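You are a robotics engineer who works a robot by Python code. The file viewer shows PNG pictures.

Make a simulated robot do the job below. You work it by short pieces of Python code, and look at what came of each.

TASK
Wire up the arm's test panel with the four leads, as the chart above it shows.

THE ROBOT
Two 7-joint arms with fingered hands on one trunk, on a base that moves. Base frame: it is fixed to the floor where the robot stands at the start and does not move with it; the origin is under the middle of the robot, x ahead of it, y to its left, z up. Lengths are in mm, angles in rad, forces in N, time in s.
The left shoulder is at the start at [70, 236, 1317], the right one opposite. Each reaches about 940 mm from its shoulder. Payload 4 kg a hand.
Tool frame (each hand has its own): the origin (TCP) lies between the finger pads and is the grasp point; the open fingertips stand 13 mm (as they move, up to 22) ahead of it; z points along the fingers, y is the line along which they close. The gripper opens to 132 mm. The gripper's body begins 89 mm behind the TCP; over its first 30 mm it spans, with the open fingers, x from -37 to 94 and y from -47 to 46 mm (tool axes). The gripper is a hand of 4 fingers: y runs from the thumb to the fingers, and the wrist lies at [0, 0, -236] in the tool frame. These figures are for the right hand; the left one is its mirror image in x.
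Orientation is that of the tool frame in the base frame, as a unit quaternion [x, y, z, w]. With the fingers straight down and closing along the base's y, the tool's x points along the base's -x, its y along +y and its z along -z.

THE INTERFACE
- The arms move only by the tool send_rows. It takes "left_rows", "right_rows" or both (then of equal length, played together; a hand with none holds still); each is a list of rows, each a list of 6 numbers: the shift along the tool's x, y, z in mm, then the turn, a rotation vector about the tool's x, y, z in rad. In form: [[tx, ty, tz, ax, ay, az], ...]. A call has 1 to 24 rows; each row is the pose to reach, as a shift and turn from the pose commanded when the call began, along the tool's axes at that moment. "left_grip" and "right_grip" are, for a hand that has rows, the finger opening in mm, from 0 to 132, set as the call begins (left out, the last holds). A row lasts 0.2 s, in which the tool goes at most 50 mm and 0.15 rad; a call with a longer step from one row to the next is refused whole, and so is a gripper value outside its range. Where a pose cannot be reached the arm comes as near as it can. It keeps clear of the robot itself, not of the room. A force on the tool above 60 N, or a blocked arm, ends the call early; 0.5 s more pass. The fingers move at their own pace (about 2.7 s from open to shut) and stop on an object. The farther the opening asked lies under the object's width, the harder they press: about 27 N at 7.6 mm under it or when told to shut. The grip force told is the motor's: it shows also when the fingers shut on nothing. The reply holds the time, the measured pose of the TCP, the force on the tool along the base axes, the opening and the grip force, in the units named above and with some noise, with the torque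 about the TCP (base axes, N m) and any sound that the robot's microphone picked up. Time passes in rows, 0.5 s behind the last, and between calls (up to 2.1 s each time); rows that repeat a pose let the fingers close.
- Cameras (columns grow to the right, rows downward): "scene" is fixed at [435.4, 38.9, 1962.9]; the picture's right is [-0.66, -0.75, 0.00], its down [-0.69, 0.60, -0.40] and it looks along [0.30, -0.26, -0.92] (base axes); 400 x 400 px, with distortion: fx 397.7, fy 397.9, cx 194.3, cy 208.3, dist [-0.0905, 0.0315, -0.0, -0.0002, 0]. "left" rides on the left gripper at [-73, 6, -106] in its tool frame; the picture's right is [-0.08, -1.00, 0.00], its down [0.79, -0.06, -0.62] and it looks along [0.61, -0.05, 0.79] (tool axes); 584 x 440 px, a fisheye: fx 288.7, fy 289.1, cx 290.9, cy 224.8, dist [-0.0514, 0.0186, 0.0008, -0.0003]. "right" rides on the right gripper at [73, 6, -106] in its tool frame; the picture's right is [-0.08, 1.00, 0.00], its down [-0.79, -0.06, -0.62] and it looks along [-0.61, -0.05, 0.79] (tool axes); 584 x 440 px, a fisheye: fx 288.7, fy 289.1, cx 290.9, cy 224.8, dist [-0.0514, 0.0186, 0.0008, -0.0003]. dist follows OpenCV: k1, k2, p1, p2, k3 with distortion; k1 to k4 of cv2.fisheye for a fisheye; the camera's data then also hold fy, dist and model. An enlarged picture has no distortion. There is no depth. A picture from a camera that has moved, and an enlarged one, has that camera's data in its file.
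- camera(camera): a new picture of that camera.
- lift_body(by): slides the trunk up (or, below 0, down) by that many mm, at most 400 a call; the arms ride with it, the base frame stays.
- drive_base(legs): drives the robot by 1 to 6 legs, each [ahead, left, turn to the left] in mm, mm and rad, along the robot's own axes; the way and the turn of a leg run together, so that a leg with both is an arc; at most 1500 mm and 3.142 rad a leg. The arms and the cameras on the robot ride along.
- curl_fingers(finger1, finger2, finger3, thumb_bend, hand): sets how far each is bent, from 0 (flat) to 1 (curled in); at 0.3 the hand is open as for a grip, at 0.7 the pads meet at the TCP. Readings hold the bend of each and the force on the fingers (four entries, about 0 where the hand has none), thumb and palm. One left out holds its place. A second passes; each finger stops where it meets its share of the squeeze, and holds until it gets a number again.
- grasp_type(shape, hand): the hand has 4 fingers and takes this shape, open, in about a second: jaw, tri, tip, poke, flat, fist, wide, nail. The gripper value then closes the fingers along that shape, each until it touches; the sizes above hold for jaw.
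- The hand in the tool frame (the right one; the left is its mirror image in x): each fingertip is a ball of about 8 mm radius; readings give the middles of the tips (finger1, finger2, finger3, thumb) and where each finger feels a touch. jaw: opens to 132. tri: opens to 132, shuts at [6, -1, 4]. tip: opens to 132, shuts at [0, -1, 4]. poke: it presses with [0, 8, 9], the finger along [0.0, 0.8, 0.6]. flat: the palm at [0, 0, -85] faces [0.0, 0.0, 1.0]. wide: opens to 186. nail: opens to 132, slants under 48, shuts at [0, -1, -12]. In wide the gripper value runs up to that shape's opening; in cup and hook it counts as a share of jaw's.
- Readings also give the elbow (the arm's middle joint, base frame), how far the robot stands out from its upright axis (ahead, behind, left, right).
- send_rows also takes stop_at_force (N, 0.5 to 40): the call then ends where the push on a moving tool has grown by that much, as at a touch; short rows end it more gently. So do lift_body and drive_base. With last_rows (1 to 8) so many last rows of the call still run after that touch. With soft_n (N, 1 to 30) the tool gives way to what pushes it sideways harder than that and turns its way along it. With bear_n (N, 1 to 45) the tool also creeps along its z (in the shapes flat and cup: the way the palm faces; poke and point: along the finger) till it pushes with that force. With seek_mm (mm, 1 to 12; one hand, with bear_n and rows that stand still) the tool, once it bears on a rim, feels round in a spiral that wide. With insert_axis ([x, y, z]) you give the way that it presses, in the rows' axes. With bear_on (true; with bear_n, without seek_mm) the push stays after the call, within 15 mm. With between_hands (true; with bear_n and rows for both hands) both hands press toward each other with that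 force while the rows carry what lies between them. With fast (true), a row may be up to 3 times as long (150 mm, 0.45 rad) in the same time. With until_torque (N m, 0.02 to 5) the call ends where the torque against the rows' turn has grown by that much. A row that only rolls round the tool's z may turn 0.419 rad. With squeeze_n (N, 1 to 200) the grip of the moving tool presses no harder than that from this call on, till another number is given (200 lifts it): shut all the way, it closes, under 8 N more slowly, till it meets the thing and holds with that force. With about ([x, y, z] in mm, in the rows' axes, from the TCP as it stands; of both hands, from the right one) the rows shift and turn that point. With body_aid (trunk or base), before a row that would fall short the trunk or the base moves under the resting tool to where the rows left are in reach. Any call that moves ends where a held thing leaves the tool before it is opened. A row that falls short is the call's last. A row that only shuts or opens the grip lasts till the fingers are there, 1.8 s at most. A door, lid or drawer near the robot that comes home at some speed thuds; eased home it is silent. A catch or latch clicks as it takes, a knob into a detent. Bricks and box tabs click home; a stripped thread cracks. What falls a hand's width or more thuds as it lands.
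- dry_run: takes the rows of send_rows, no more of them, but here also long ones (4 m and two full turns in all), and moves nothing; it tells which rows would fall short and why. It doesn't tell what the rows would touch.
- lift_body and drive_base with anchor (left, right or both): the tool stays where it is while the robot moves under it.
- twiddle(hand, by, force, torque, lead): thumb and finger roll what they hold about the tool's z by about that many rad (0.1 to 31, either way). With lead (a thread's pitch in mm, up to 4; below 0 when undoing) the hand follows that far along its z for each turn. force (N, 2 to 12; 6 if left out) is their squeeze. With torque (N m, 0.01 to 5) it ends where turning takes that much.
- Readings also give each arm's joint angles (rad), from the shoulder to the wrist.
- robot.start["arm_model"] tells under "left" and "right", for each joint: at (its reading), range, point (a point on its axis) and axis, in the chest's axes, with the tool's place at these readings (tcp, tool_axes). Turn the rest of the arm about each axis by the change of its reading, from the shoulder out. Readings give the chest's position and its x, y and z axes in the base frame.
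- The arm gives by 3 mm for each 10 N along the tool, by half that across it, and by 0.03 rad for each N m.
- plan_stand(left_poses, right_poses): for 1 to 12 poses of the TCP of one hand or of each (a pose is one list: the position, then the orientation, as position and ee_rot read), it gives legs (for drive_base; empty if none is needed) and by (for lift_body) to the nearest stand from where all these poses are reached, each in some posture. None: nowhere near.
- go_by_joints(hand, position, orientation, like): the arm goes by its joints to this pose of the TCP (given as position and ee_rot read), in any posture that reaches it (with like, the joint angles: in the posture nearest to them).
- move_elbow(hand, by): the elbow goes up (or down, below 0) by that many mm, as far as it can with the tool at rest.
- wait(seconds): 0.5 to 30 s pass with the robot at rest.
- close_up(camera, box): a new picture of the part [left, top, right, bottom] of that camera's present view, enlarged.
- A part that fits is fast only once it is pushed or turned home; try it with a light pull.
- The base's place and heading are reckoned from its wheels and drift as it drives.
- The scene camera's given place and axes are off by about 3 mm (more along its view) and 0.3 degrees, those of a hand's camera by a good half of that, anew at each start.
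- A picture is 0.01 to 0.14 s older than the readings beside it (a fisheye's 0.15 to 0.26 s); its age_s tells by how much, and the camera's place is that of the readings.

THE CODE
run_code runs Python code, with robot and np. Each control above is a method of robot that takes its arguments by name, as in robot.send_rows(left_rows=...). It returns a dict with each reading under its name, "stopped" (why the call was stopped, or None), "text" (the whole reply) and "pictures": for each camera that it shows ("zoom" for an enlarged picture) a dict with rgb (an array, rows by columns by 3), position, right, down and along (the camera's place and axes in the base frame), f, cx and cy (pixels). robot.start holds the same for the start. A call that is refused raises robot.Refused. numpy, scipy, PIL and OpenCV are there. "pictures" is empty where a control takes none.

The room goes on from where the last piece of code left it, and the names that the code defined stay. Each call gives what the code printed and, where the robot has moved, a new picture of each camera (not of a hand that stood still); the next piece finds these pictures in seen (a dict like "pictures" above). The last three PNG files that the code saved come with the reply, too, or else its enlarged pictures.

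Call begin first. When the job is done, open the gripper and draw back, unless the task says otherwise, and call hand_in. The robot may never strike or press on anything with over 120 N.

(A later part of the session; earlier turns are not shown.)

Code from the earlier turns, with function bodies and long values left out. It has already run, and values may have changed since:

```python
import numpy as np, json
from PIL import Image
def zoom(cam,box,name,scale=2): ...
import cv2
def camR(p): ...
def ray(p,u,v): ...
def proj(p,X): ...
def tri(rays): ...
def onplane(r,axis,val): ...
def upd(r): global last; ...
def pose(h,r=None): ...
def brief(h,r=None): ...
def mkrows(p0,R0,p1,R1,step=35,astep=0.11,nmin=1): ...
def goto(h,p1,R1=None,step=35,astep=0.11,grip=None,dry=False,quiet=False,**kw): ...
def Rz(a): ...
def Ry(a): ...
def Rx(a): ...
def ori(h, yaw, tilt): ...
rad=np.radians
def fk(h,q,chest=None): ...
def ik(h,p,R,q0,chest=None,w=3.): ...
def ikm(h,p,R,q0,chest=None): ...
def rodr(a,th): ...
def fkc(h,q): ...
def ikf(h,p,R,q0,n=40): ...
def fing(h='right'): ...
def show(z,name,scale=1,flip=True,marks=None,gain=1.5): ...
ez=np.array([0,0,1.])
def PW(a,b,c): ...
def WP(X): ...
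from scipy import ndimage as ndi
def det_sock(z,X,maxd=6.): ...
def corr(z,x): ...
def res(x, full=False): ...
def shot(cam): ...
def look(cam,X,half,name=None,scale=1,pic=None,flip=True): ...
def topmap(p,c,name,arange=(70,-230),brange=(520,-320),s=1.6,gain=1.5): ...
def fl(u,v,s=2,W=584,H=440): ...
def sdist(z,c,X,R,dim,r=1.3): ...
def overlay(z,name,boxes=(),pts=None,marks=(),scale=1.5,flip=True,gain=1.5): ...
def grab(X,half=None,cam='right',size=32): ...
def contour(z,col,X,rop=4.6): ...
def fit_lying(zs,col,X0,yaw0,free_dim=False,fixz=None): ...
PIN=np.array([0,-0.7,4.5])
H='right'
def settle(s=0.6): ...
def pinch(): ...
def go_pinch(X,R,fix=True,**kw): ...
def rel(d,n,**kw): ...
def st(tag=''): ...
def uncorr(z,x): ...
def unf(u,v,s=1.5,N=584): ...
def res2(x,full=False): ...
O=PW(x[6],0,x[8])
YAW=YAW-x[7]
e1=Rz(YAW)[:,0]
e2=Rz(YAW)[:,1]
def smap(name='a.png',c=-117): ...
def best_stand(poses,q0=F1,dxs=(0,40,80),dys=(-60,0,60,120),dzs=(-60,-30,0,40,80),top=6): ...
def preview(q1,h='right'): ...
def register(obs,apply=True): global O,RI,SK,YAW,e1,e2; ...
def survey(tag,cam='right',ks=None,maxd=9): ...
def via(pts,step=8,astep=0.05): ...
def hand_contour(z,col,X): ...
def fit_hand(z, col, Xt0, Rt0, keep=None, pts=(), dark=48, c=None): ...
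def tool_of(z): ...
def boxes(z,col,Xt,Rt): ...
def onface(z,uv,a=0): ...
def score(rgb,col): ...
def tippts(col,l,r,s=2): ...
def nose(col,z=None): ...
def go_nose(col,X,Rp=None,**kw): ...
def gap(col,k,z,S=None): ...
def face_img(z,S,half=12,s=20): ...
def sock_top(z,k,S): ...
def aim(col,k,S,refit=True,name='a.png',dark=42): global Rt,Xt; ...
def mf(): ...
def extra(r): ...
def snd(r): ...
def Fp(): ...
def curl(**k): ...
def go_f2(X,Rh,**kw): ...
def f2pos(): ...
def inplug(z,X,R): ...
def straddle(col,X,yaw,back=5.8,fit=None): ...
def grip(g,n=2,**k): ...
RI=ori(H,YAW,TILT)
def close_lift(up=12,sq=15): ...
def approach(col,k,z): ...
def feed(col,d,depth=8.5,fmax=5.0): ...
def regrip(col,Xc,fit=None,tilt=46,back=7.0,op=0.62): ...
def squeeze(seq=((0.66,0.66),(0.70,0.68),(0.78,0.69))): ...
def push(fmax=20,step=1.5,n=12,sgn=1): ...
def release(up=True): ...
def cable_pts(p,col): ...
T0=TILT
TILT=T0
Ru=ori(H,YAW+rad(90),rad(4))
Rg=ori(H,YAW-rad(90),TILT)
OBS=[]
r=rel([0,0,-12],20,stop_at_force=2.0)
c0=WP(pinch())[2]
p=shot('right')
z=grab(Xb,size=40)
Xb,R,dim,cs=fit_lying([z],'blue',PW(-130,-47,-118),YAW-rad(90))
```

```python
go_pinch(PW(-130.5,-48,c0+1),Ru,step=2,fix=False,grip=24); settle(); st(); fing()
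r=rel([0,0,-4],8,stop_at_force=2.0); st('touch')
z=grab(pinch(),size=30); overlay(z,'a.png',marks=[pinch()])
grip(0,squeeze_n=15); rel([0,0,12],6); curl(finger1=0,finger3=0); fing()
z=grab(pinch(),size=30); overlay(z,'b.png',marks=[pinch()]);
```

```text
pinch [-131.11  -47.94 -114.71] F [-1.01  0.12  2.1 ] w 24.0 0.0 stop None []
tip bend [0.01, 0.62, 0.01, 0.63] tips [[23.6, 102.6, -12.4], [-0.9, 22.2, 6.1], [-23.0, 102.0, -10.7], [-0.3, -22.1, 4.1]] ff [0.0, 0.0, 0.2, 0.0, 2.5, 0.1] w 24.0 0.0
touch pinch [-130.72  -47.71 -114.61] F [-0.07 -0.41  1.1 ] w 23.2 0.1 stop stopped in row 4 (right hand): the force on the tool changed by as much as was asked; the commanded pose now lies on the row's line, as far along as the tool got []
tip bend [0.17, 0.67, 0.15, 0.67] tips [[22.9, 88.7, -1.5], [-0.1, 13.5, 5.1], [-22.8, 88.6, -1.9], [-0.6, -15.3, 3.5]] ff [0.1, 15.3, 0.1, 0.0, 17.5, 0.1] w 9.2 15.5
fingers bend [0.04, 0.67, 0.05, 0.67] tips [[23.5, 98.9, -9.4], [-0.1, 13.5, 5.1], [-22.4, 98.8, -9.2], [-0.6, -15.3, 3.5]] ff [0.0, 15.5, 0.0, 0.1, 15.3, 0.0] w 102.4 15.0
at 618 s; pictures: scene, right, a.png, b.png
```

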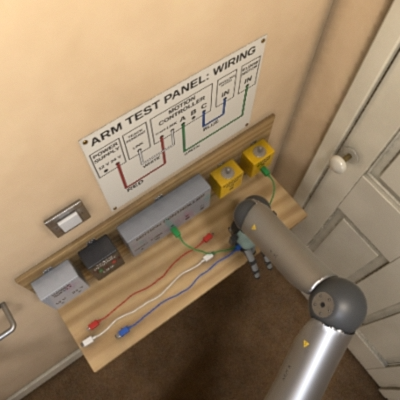

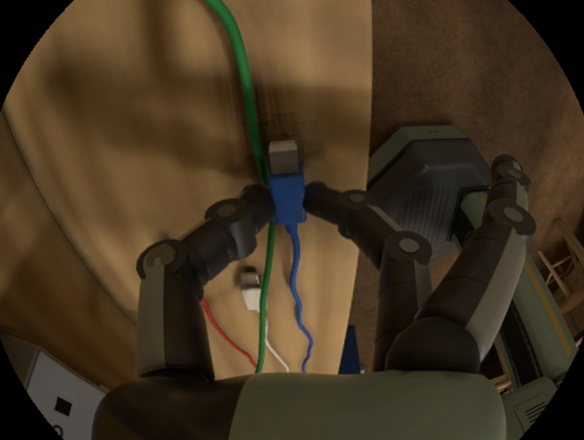

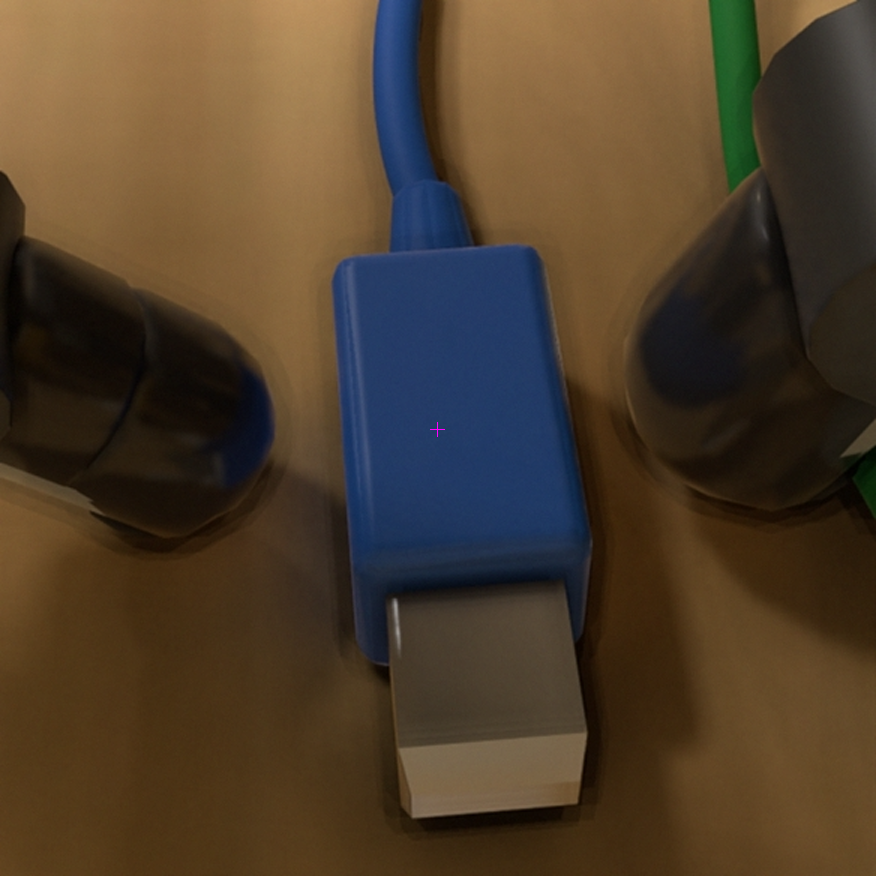

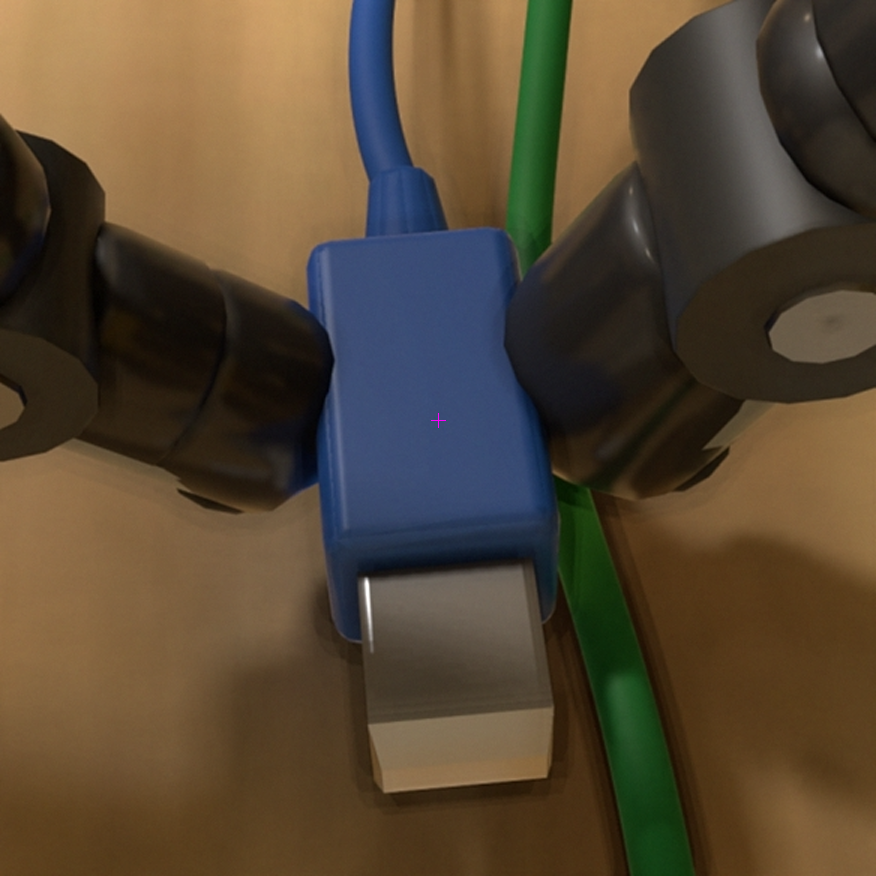

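```python
go_pinch(PW(-146,-140,-102),Ru,fix=False,step=6); st(); fing()
go_pinch(PW(-146,-142,-109),Ru,step=4)
r=rel([0,0,-9],16,stop_at_force=2.0); st('touch')
grip(26); settle(0.6); rel([0,0,30],6,stop_at_force=3); st()
settle(); p=shot('right'); topmap(p,-121,'a.png',arange=(-40,-200),brange=(60,-180),s=4,gain=1.8)
go_pinch(PW(-170,-130,-20),ori(H,YAW+rad(50),rad(15)),fix=False,step=12,astep=0.08); brief(H)
go_pinch(PW(-170,-130,0),ori(H,YAW-rad(10),rad(20)),fix=False,step=12,astep=0.08); brief(H)
smap('b.png')
goto(H,PW(-146,-136,-70)-Rg@PIN,Rg,dry=True);
```

```text
pinch [-147.68 -139.72 -101.41] F [-0.15  0.59 -0.5 ] w 105.3 15.6 stop None []
fingers bend [0.02, 0.67, 0.04, 0.67] tips [[23.4, 102.0, -13.0], [-0.1, 13.5, 5.1], [-23.4, 99.6, -11.5], [-0.6, -15.3, 3.5]] ff [0.1, 15.3, 0.0, 0.0, 15.3, 0.1] w 105.3 15.6
touch pinch [-145.66 -142.37 -111.21] F [0.84 0.87 1.  ] w 105.3 15.3 stop stopped in row 12 (right hand): the force on the tool changed by as much as was asked; the commanded pose now lies on the row's line, as far along as the tool got []
tip bend [0.02, 0.62, 0.04, 0.63] tips [[23.4, 102.0, -13.0], [-0.1, 21.0, 5.6], [-22.7, 100.9, -10.5], [0.6, -21.2, 4.4]] ff [0.0, 0.0, 0.0, 0.0, 0.0, 0.0] w 23.8 0.0
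 pinch [-146.96 -142.58  -83.51] F [ 0.71 -0.15 -0.6 ] w 26.1 0.0 stop None []
right t 634.1 p [579.1, -387.1, 930.2] F [-0.1, -0.9, 0.2] T [-0.03, 0.0, 0.0] w 26.1 0.0 stop None elb [275.6, -256.3, 1257.0] q [-0.028, 2.124, -0.344, 1.358, -1.117, 0.831, -0.888]
right t 637.2 p [580.9, -385.6, 948.4] F [0.5, -0.5, 0.2] T [-0.03, -0.03, 0.01] w 26.1 0.0 stop None elb [202.2, -272.5, 1222.2] q [0.483, 2.028, -0.473, 1.674, -1.22, 0.332, 0.272]
every row is in reach
right fingertips at the last pose, as now bent (base frame): [[710.0, -373.0, 878.0], [627.0, -396.0, 876.0], [706.0, -412.0, 903.0], [584.0, -392.0, 877.0]]
at 637 s; pictures: scene, right, a.png, b.png
```

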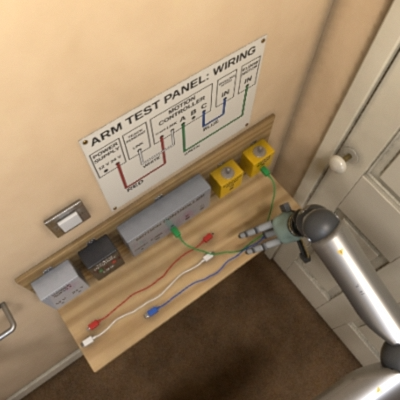

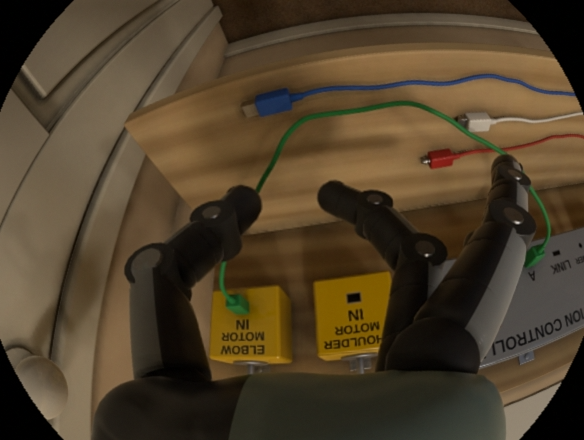

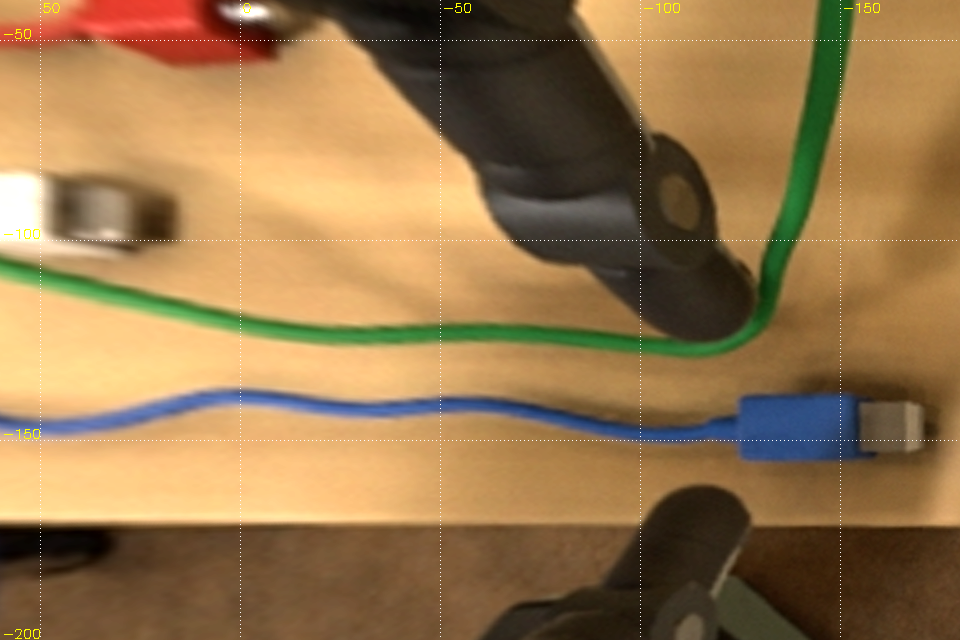

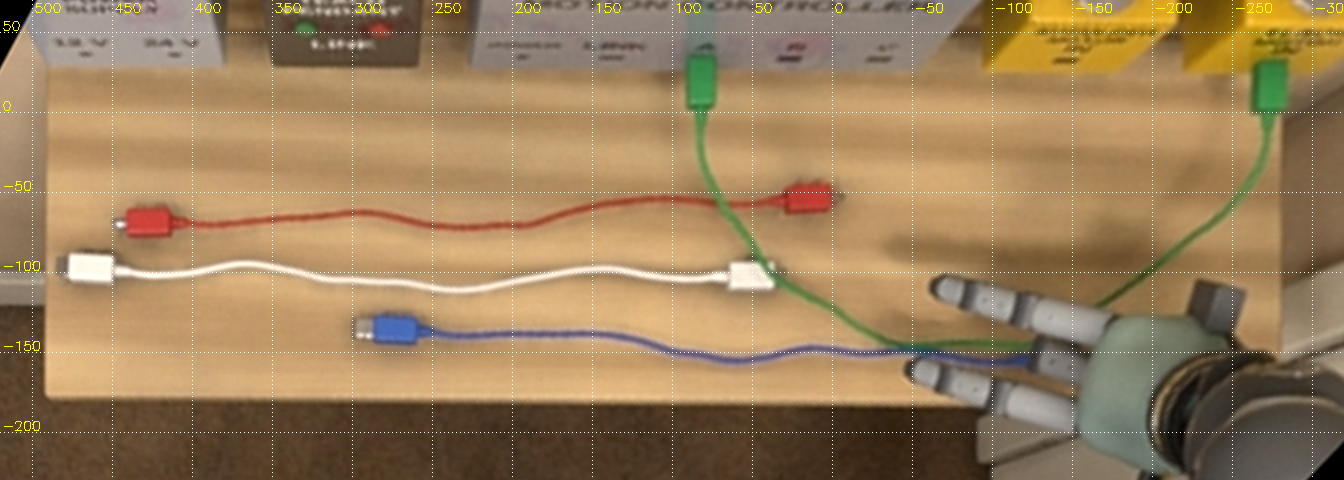

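```python
Xb=PW(-146,-141,-118)
settle(); p1=shot('right'); zb=[look('right',Xb,60,pic=p1)]
go_pinch(PW(-150,-136,-70),Rg,step=12,astep=0.08); st(); brief(H)
settle(); p2=shot('right'); zb.append(look('right',Xb,70,pic=p2))
Xb,R,dim,cs=fit_lying(zb,'blue',Xb,YAW-rad(90))
Image.fromarray(np.hstack([overlay(z,None,[(Xb,R,dim)],scale=1.2) for z in zb])).save('a.png')
ps=robot.close_up(camera='scene',box=[190,160,290,270])['pictures']['zoom']
Ds=[(p,cable_pts(p,'green')) for p in (p1,p2)]
for b_ in range(0,-200,-20):
    A,C=np.meshgrid(np.arange(-160,-60,1.),np.arange(-124,-30,1.)); X=O+A.ravel()[:,None]*e1+b_*e2+C.ravel()[:,None]*ez; e=0
    for p,Dm in Ds:
        uv=proj(p,X); e=e+ndi.map_coordinates(Dm,[uv[:,1],uv[:,0]],order=1,mode='constant',cval=99)**2
    i=np.where(e<=e.min()+0.1)[0]; print(b_,A.ravel()[i].mean().round(),C.ravel()[i].mean().round(),round(e.min(),1),len(i))
```

```text
pinch [-150.98 -135.84  -69.51] F [0.69 0.15 0.  ] w 26.1 0.0 stop None []
right t 642.8 p [600.7, -391.8, 879.3] F [0.7, 0.1, 0.0] T [-0.03, 0.02, -0.01] w 26.1 0.0 stop None elb [363.2, -225.9, 1273.0] q [-0.429, 2.253, -0.017, 1.754, -1.239, -0.023, 2.066]
blue abc [-150.34 -145.34 -118.3 ] yaw -89.1 dim [27.4 15.4 13.5] inl 0.75 off [-0.1   0.31 -0.38 -0.14]
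0 -129.0 -82.0 9801.0 493
-20 -146.0 -37.0 227.1 1
-40 -148.0 -76.0 47.5 1
-60 -146.0 -95.0 0.0 21
-80 -147.0 -101.0 0.0 39
-100 -149.0 -95.0 0.0 73
-120 -149.0 -103.0 0.0 67
-140 -150.0 -113.0 0.0 284
-160 -143.0 -109.0 0.0 71
-180 -112.0 -62.0 139.1 1
at 643 s; pictures: scene, right, a.png
```

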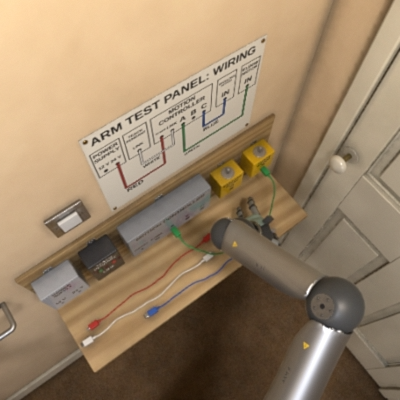

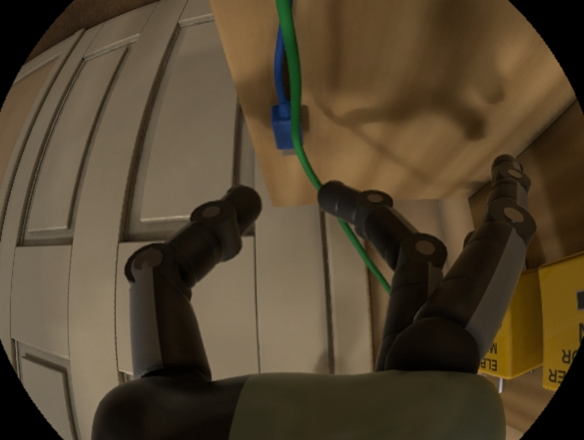

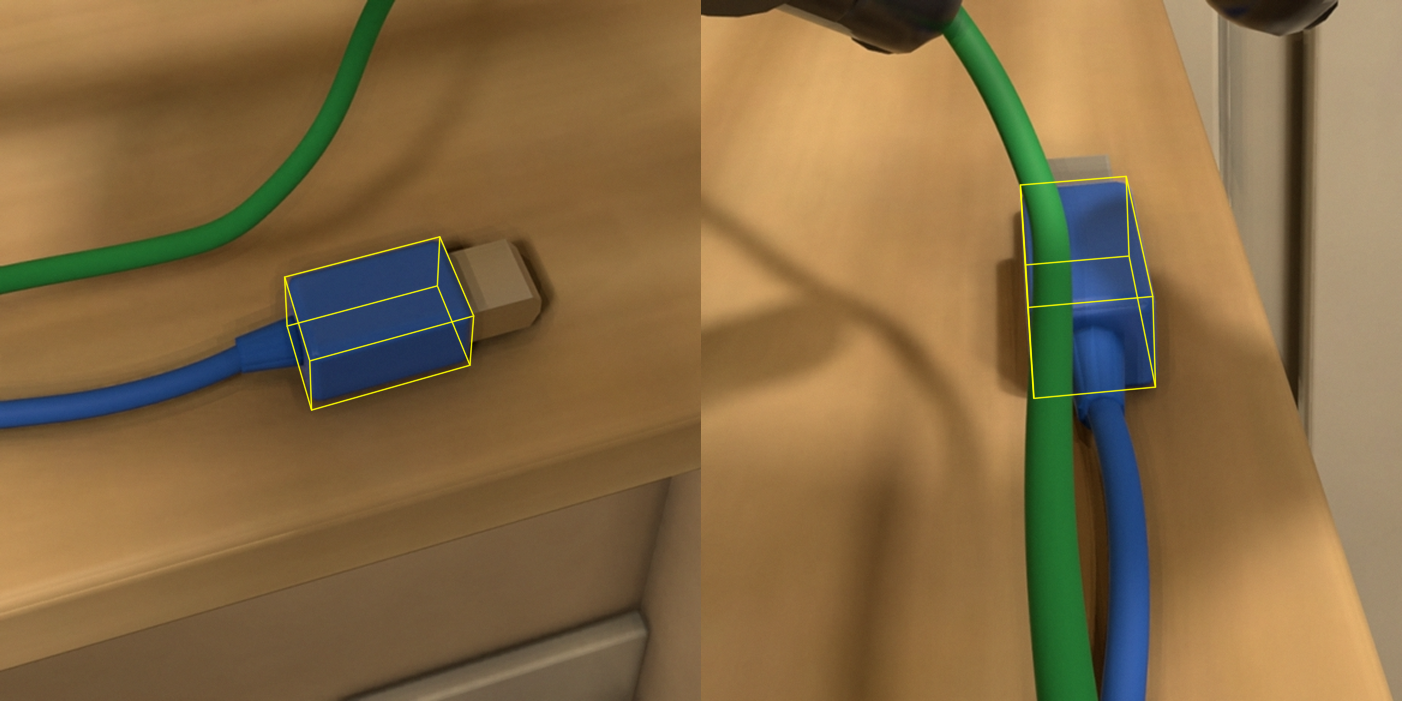

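```python
print(WP(pinch()))
```

```text
[-150.59 -135.51  -69.52]
at 643 s; pictures: none, as the robot has not moved
```

```python
p=shot('right'); show(p,'a.png',scale=2,flip=True)
p2=shot('left'); show(p2,'b.png',scale=2,flip=True)
smap('c.png'); brief('right'); fing()
```

```text
right t 643.4 p [601.1, -391.5, 879.3] F [-0.3, 0.5, 0.5] T [-0.01, 0.05, -0.01] w 26.1 0.1 stop None elb [363.2, -225.9, 1273.0] q [-0.429, 2.253, -0.016, 1.754, -1.239, -0.023, 2.068]
tip bend [0.02, 0.62, 0.04, 0.62] tips [[23.4, 102.0, -13.0], [-0.1, 21.0, 5.6], [-22.7, 100.9, -10.5], [-0.4, -22.4, 3.6]] ff [0.0, 0.1, 0.1, 0.0, 0.0, 0.1] w 26.1 0.1
at 643 s; pictures: a.png, b.png, c.png
```

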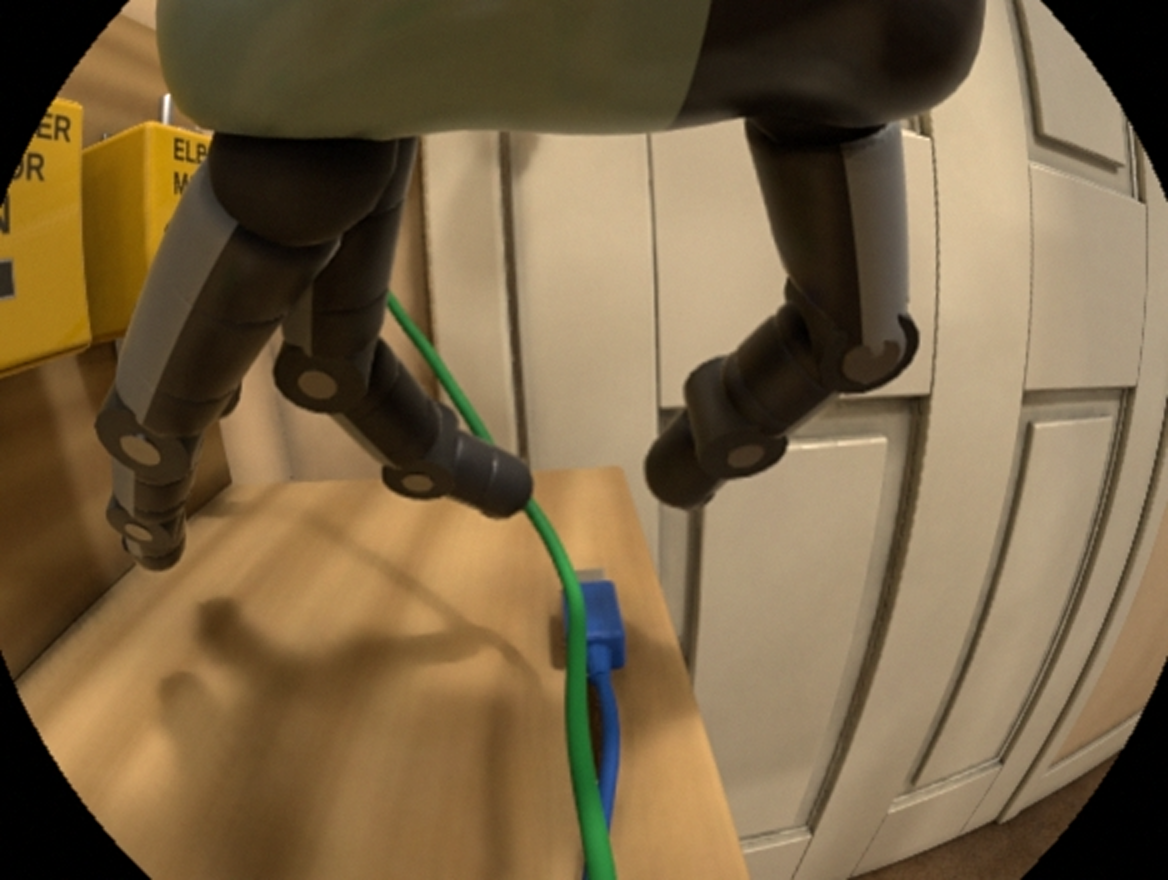

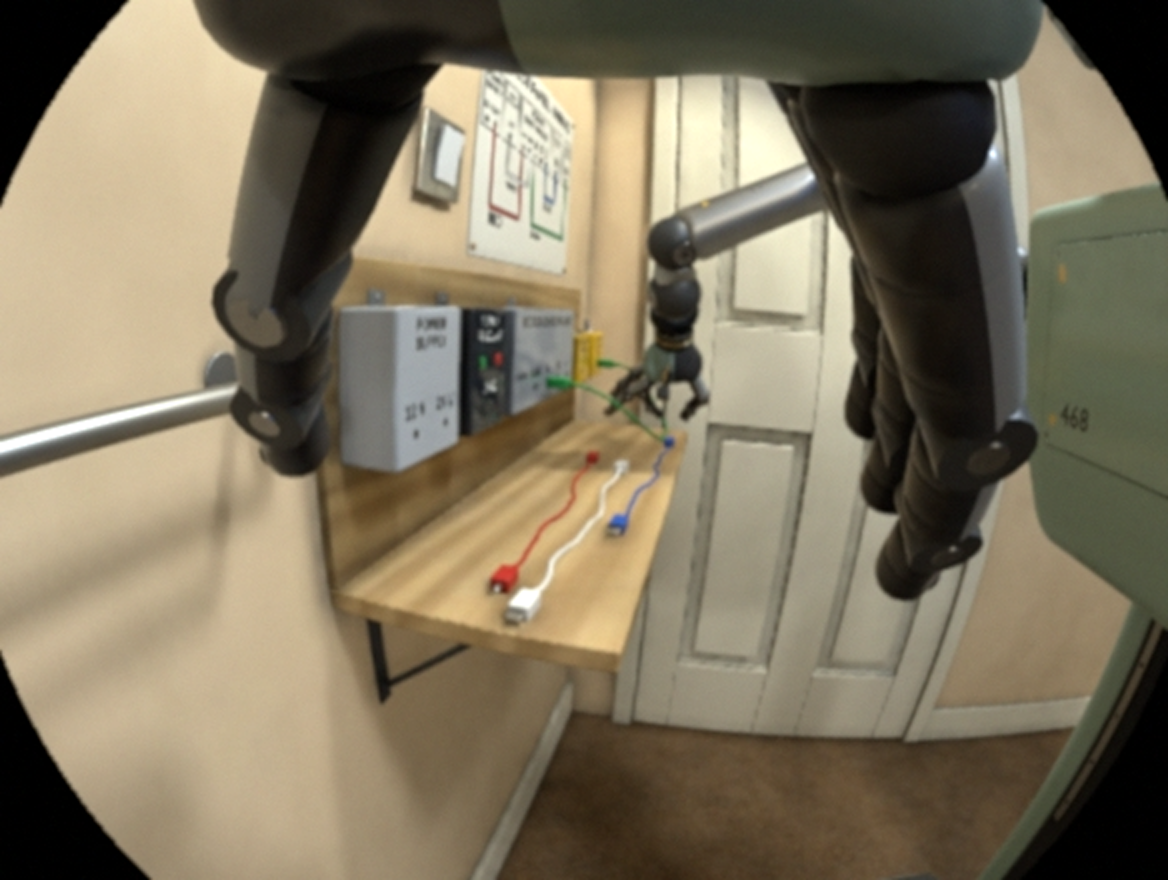

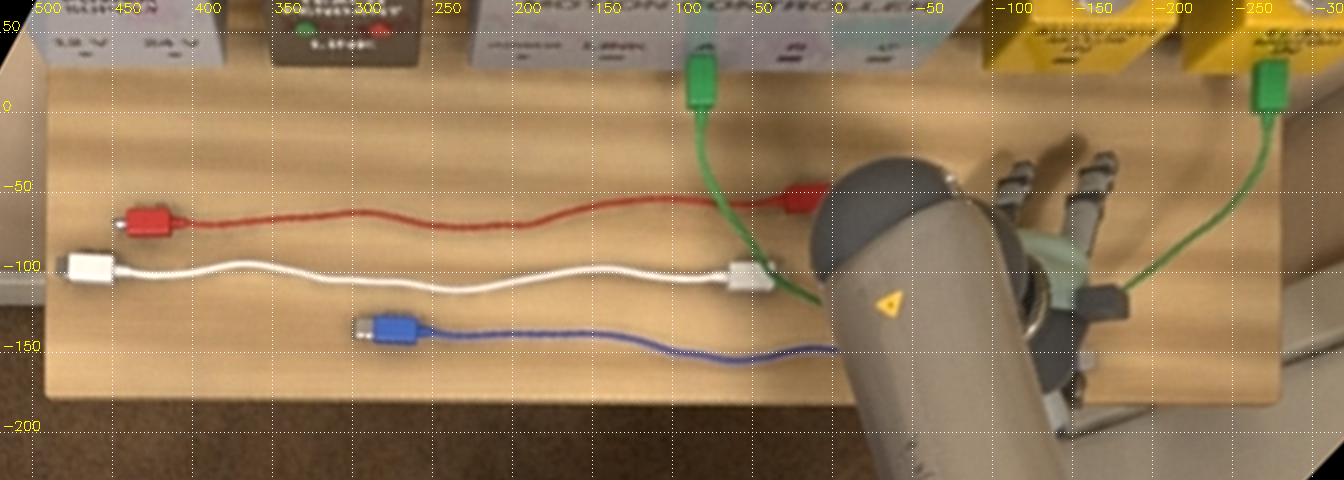

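```python
pA=shot('right')
Rg=ori(H,YAW-rad(90),TILT)
go_pinch(PW(-185,-136,-70),Rg,step=6,astep=0.04,stop_at_force=4); st(); settle(1.0)
pB=shot('right'); show(pB,'a.png',scale=2,flip=True)
def cable3d(ps,col,bs_,arng=(-190,-40),crng=(-126,0)):
    ds=[]
    for p in ps:
        m=score(p['rgb'],col)>0.02
        ds.append(ndi.distance_transform_edt(~m)-ndi.distance_transform_edt(m))
    out=[]
    A,C=np.meshgrid(np.arange(*arng,1.),np.arange(*crng,1.))
    for b in bs_:
        X=O+A.reshape(-1,1)*e1+b*e2+C.reshape(-1,1)*ez; s=0
        for p,d in zip(ps,ds):
            uv=proj(p,X); s=s+ndi.map_coordinates(d,[uv[:,1],uv[:,0]],order=1,mode='constant',cval=99)
        i=np.argmin(s); out.append((A.ravel()[i],b,C.ravel()[i],round(s[i],1)))
    return out
for q in cable3d([pA,pB],'green',range(-40,-200,-15)): print(q)
smap('c.png');
```

```text
pinch [-184.85 -136.2   -69.92] F [-0.38 -0.23  0.1 ] w 26.1 0.1 stop None []
(np.float64(-146.0), -40, np.float64(-76.0), np.float64(16.7))
(np.float64(-146.0), -55, np.float64(-93.0), np.float64(-12.7))
(np.float64(-145.0), -70, np.float64(-92.0), np.float64(-11.8))
(np.float64(-147.0), -85, np.float64(-126.0), np.float64(-11.7))
(np.float64(-149.0), -100, np.float64(-87.0), np.float64(-17.7))
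(np.float64(-150.0), -115, np.float64(-101.0), np.float64(-17.4))
(np.float64(-151.0), -130, np.float64(-112.0), np.float64(-25.7))
(np.float64(-150.0), -145, np.float64(-119.0), np.float64(-24.4))
(np.float64(-150.0), -160, np.float64(-122.0), np.float64(-20.9))
(np.float64(-147.0), -175, np.float64(-126.0), np.float64(-9.8))
(np.float64(-144.0), -190, np.float64(-126.0), np.float64(4.2))
at 648 s; pictures: scene, right, a.png, c.png
```

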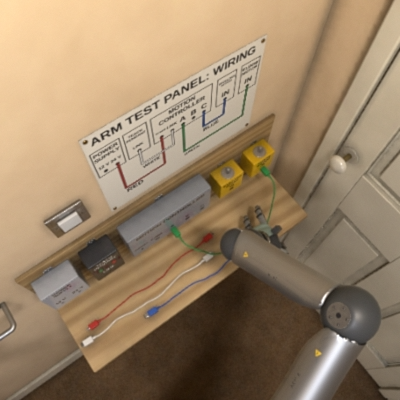

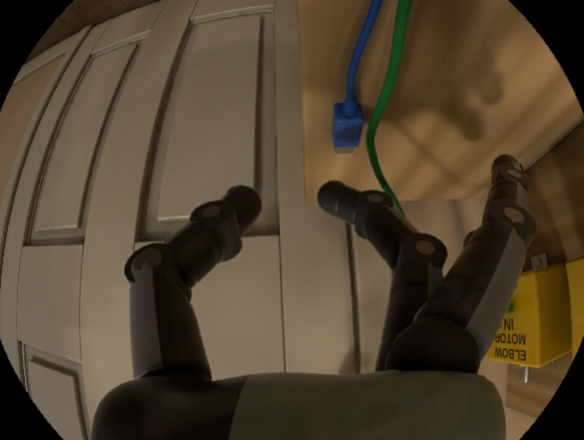

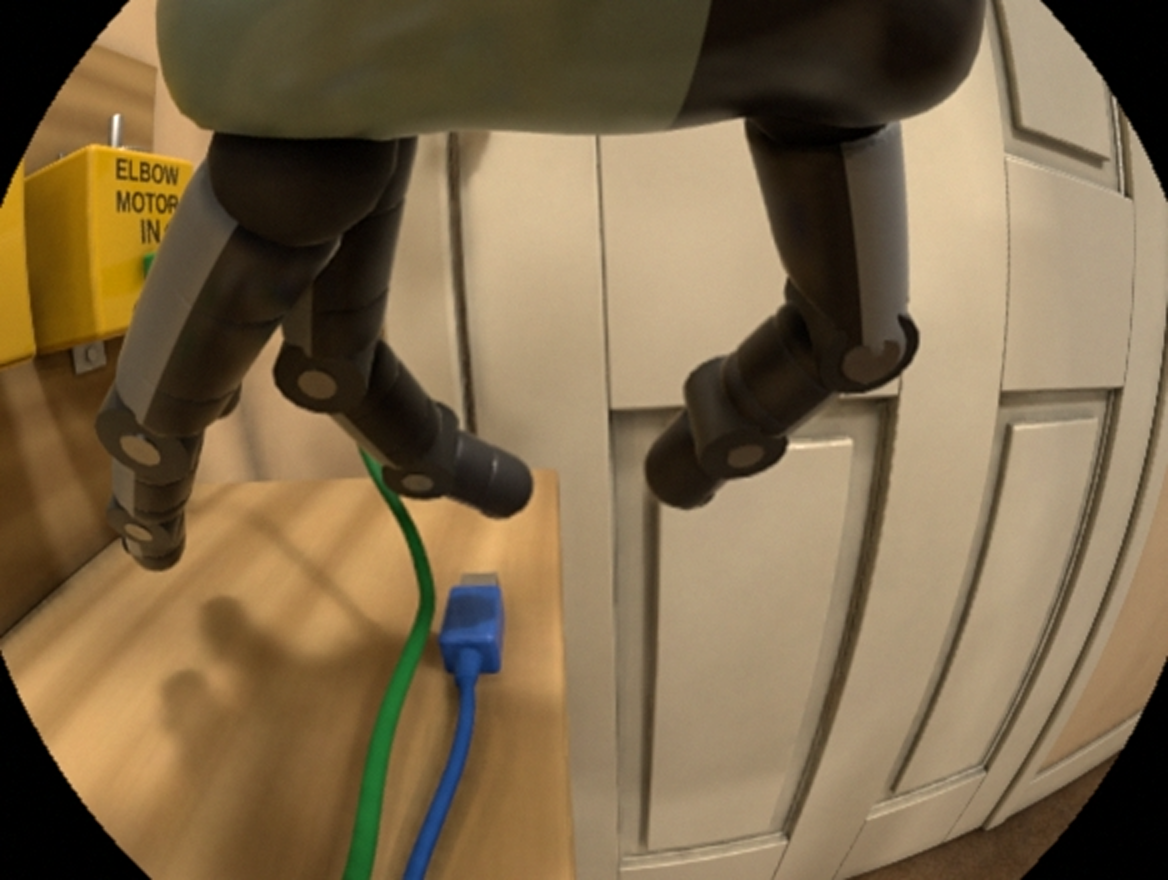

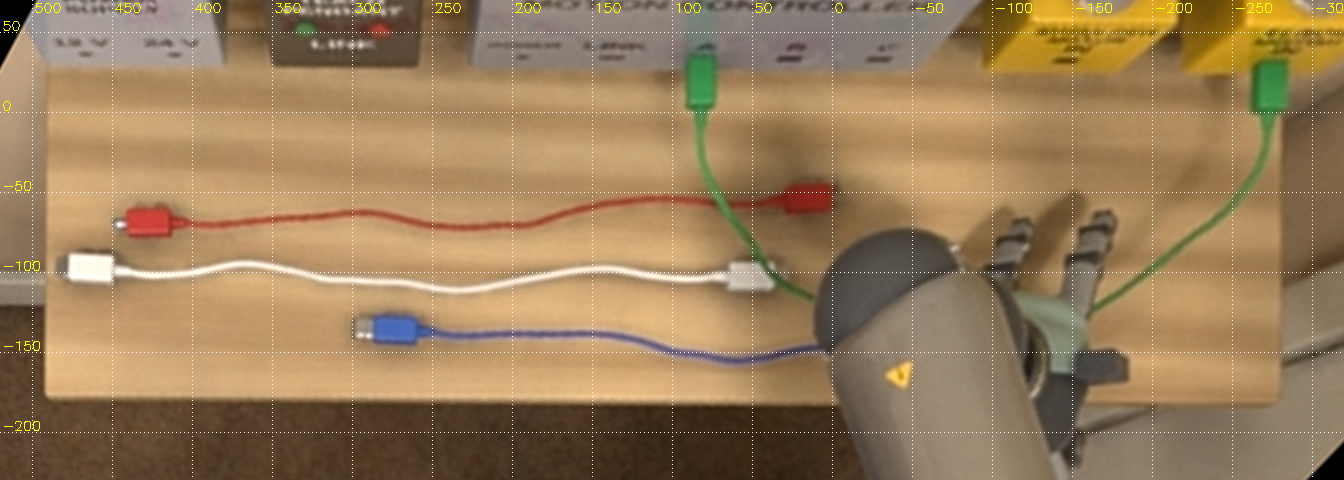

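```python
def cmask(rgb,col):
    r,g,b=[rgb[...,i].astype(float) for i in range(3)]
    if col=='green': return (g>1.5*r+3)&(g>1.15*b+3)
    if col=='blue': return (b>1.5*r+5)&(b>1.25*g+3)
    if col=='red': return (r>2.2*g+5)&(r>2.2*b+5)
def cable3d(ps,col,bs_,arng=(-190,-40),crng=(-126,0)):
    ds=[]
    for p in ps:
        m=cmask(p['rgb'],col)
        ds.append(cv2.GaussianBlur((ndi.distance_transform_edt(~m)-ndi.distance_transform_edt(m)).astype(np.float32),(0,0),1))
    out=[]
    A,C=np.meshgrid(np.arange(*arng,1.),np.arange(*crng,1.))
    for b in bs_:
        X=O+A.reshape(-1,1)*e1+b*e2+C.reshape(-1,1)*ez; s=0
        for p,d in zip(ps,ds):
            uv=proj(p,X); s=s+ndi.map_coordinates(d,[uv[:,1],uv[:,0]],order=1,mode='constant',cval=99)
        i=np.argmin(s); out.append([float(A.ravel()[i]),b,float(C.ravel()[i]),round(float(s[i]),1)])
    return out
for q in cable3d([pA,pB],'green',range(-40,-200,-12)): print(q)
print(WP(pA['position']),WP(pB['position']))
pL=shot('left'); z=look('left',PW(-130,-100,-70),40,'b.png',2,pic=pL)
```

```text
[-147.0, -40, -76.0, 18.9]
[-146.0, -52, -94.0, -11.0]
[-146.0, -64, -91.0, -8.9]
[-145.0, -76, -92.0, -9.1]
[-145.0, -88, -92.0, -8.1]
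[-146.0, -100, -92.0, -7.5]
[-146.0, -112, -93.0, -6.7]
[-145.0, -124, -92.0, -5.0]
[-141.0, -136, -84.0, -3.8]
[-137.0, -148, -84.0, -1.0]
[-136.0, -160, -89.0, 3.2]
[-135.0, -172, -95.0, 6.8]
[-119.0, -184, -71.0, 9.8]
[-117.0, -196, -75.0, 11.7]
[-145.28  -10.66  -19.17] [-178.94   -9.81  -19.07]
at 648 s; pictures: b.png
```

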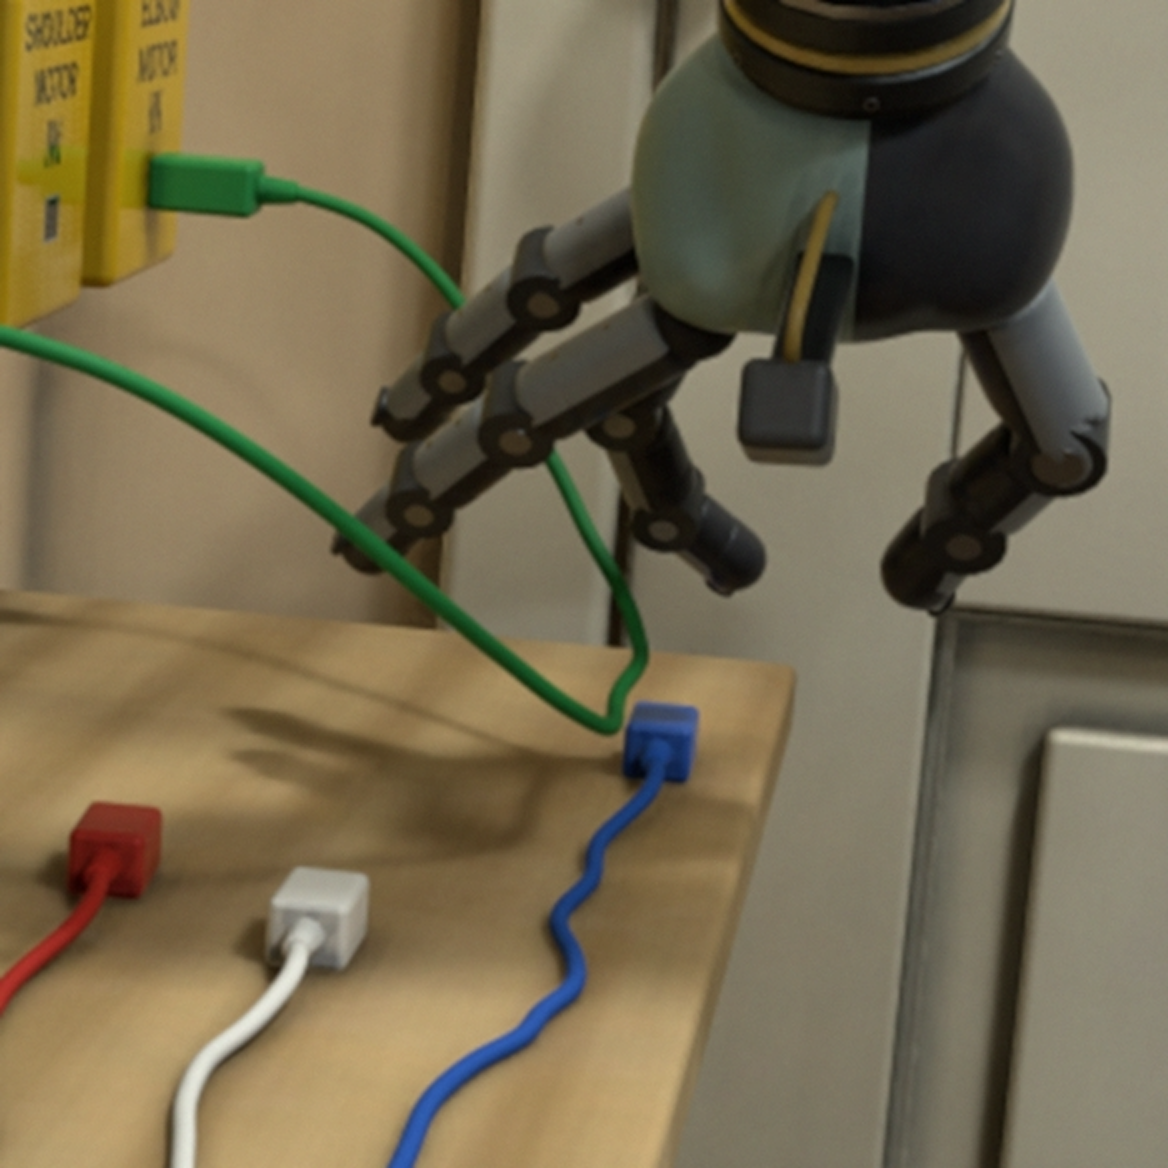

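```python
go_pinch(PW(-180,-139,-98),Rg,step=5,astep=0.04,stop_at_force=3); st()
go_pinch(PW(-150,-139,-99),Rg,step=4,astep=0.04,stop_at_force=3); st(); settle(0.6); fing()
p=shot('right'); show(p,'a.png',scale=2,flip=True)
z=look('left',PW(-130,-100,-70),40,'b.png',2)
```

```text
pinch [-180.39 -138.32  -97.59] F [0.57 0.44 0.  ] w 26.1 0.0 stop None []
 pinch [-151.24 -138.99  -97.6 ] F [-0.68 -0.25  0.2 ] w 26.1 0.1 stop None []
tip bend [0.02, 0.62, 0.04, 0.62] tips [[23.4, 102.0, -13.0], [-0.1, 21.0, 5.6], [-22.7, 100.9, -10.5], [-0.4, -22.4, 3.6]] ff [0.0, 0.0, 0.0, 0.0, 0.1, 0.0] w 26.1 0.0
at 654 s; pictures: scene, right, a.png, b.png
```

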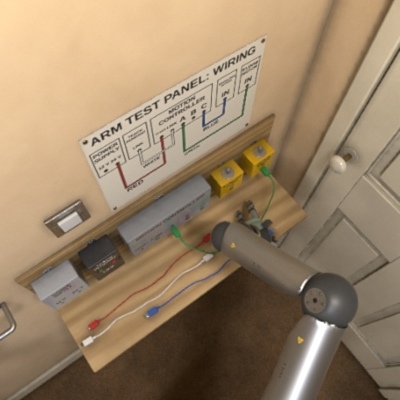

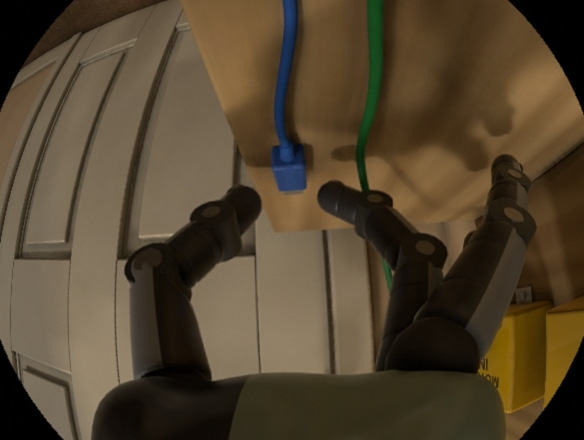

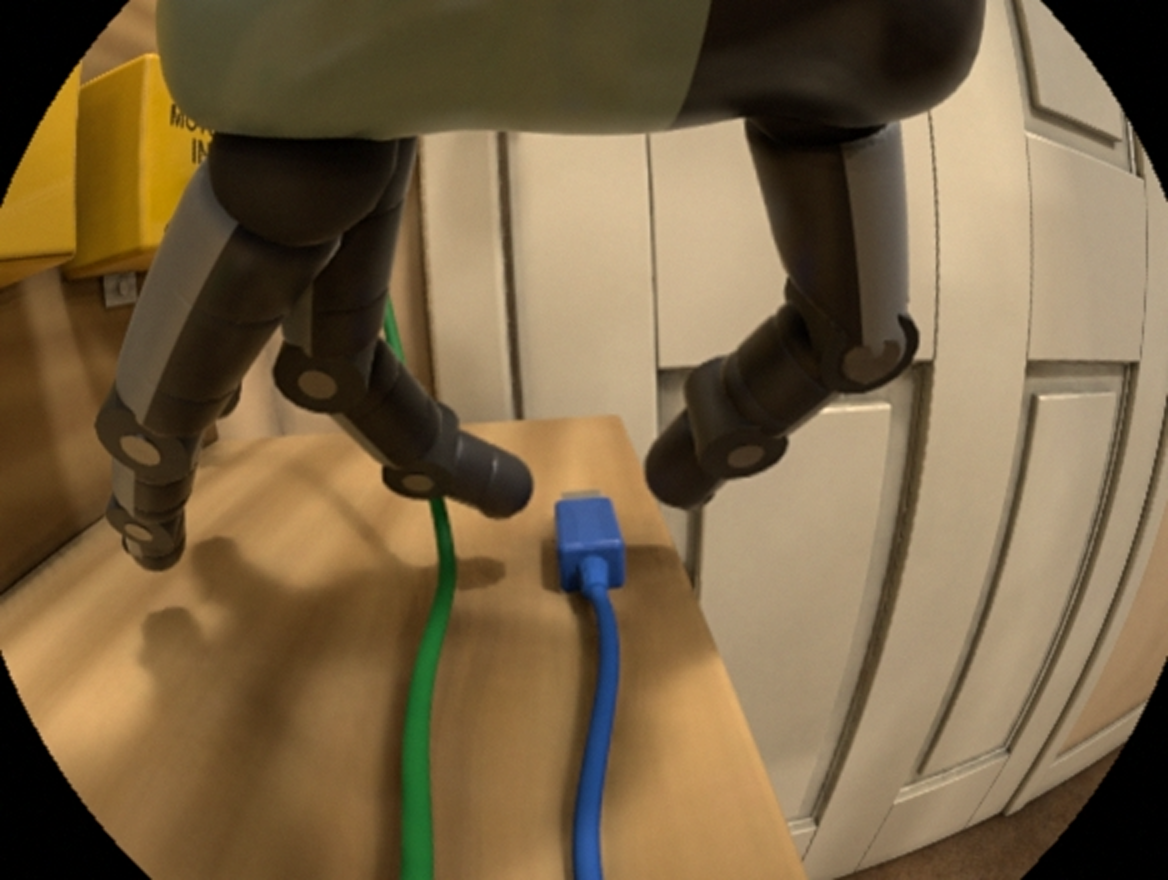

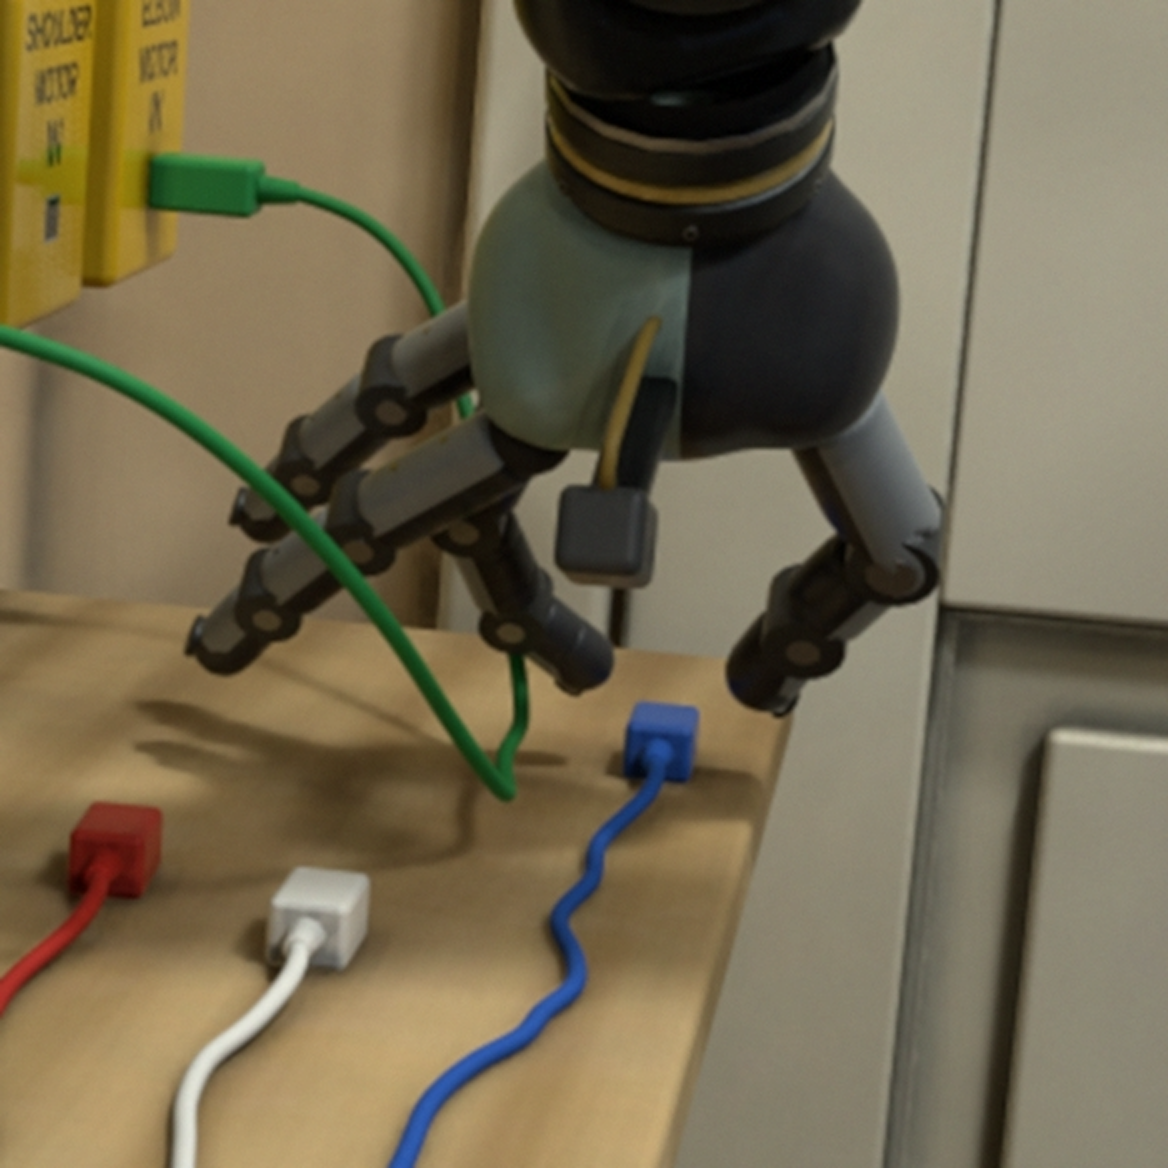

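```python
col='blue'
z=grab(PW(-149,-144,-118)); X,R,dim,cs=fit_lying([z],col,PW(-149,-144,-118),YAW-rad(90),fixz=PW(0,0,-118)[2])
yaw=np.arctan2(R[1,0],R[0,0])
X,R=straddle(col,X,yaw,back=3.0)
z=look('left',PW(-130,-100,-90),30,'b.png',1.5)
```

```text
blue abc [-150.6  -143.74 -118.  ] yaw -89.0 dim [27.4 15.4 13.5] inl 0.87 off [0.01 0.2 ]
 pinch [-150.79 -141.67 -107.81] F [-0.14 -0.81 -0.5 ] w 26.1 0.1 stop None []
blue abc [-150.25 -143.76 -118.6 ] yaw -89.2 dim [27.4 15.4 13.5] inl 0.82 off [ 0. -0.]
pinch in plug [-3.09 -1.24 12.57]
touch pinch [-151.34 -141.01 -113.01] F [ 0.71 -0.05  0.1 ] w 26.7 0.1 stop stopped in row 10 (right hand): the force on the tool changed by as much as was asked; the commanded pose now lies on the row's line, as far along as the tool got []
None [-0.33 -0.3   0.34]
blue abc [-150.28 -144.19 -118.44] yaw -89.3 dim [27.4 15.4 13.5] inl 0.78 off [0. 0.]
pinch in plug [-3.02 -0.41  5.3 ]
at 662 s; pictures: scene, right, a.png, b.png
```

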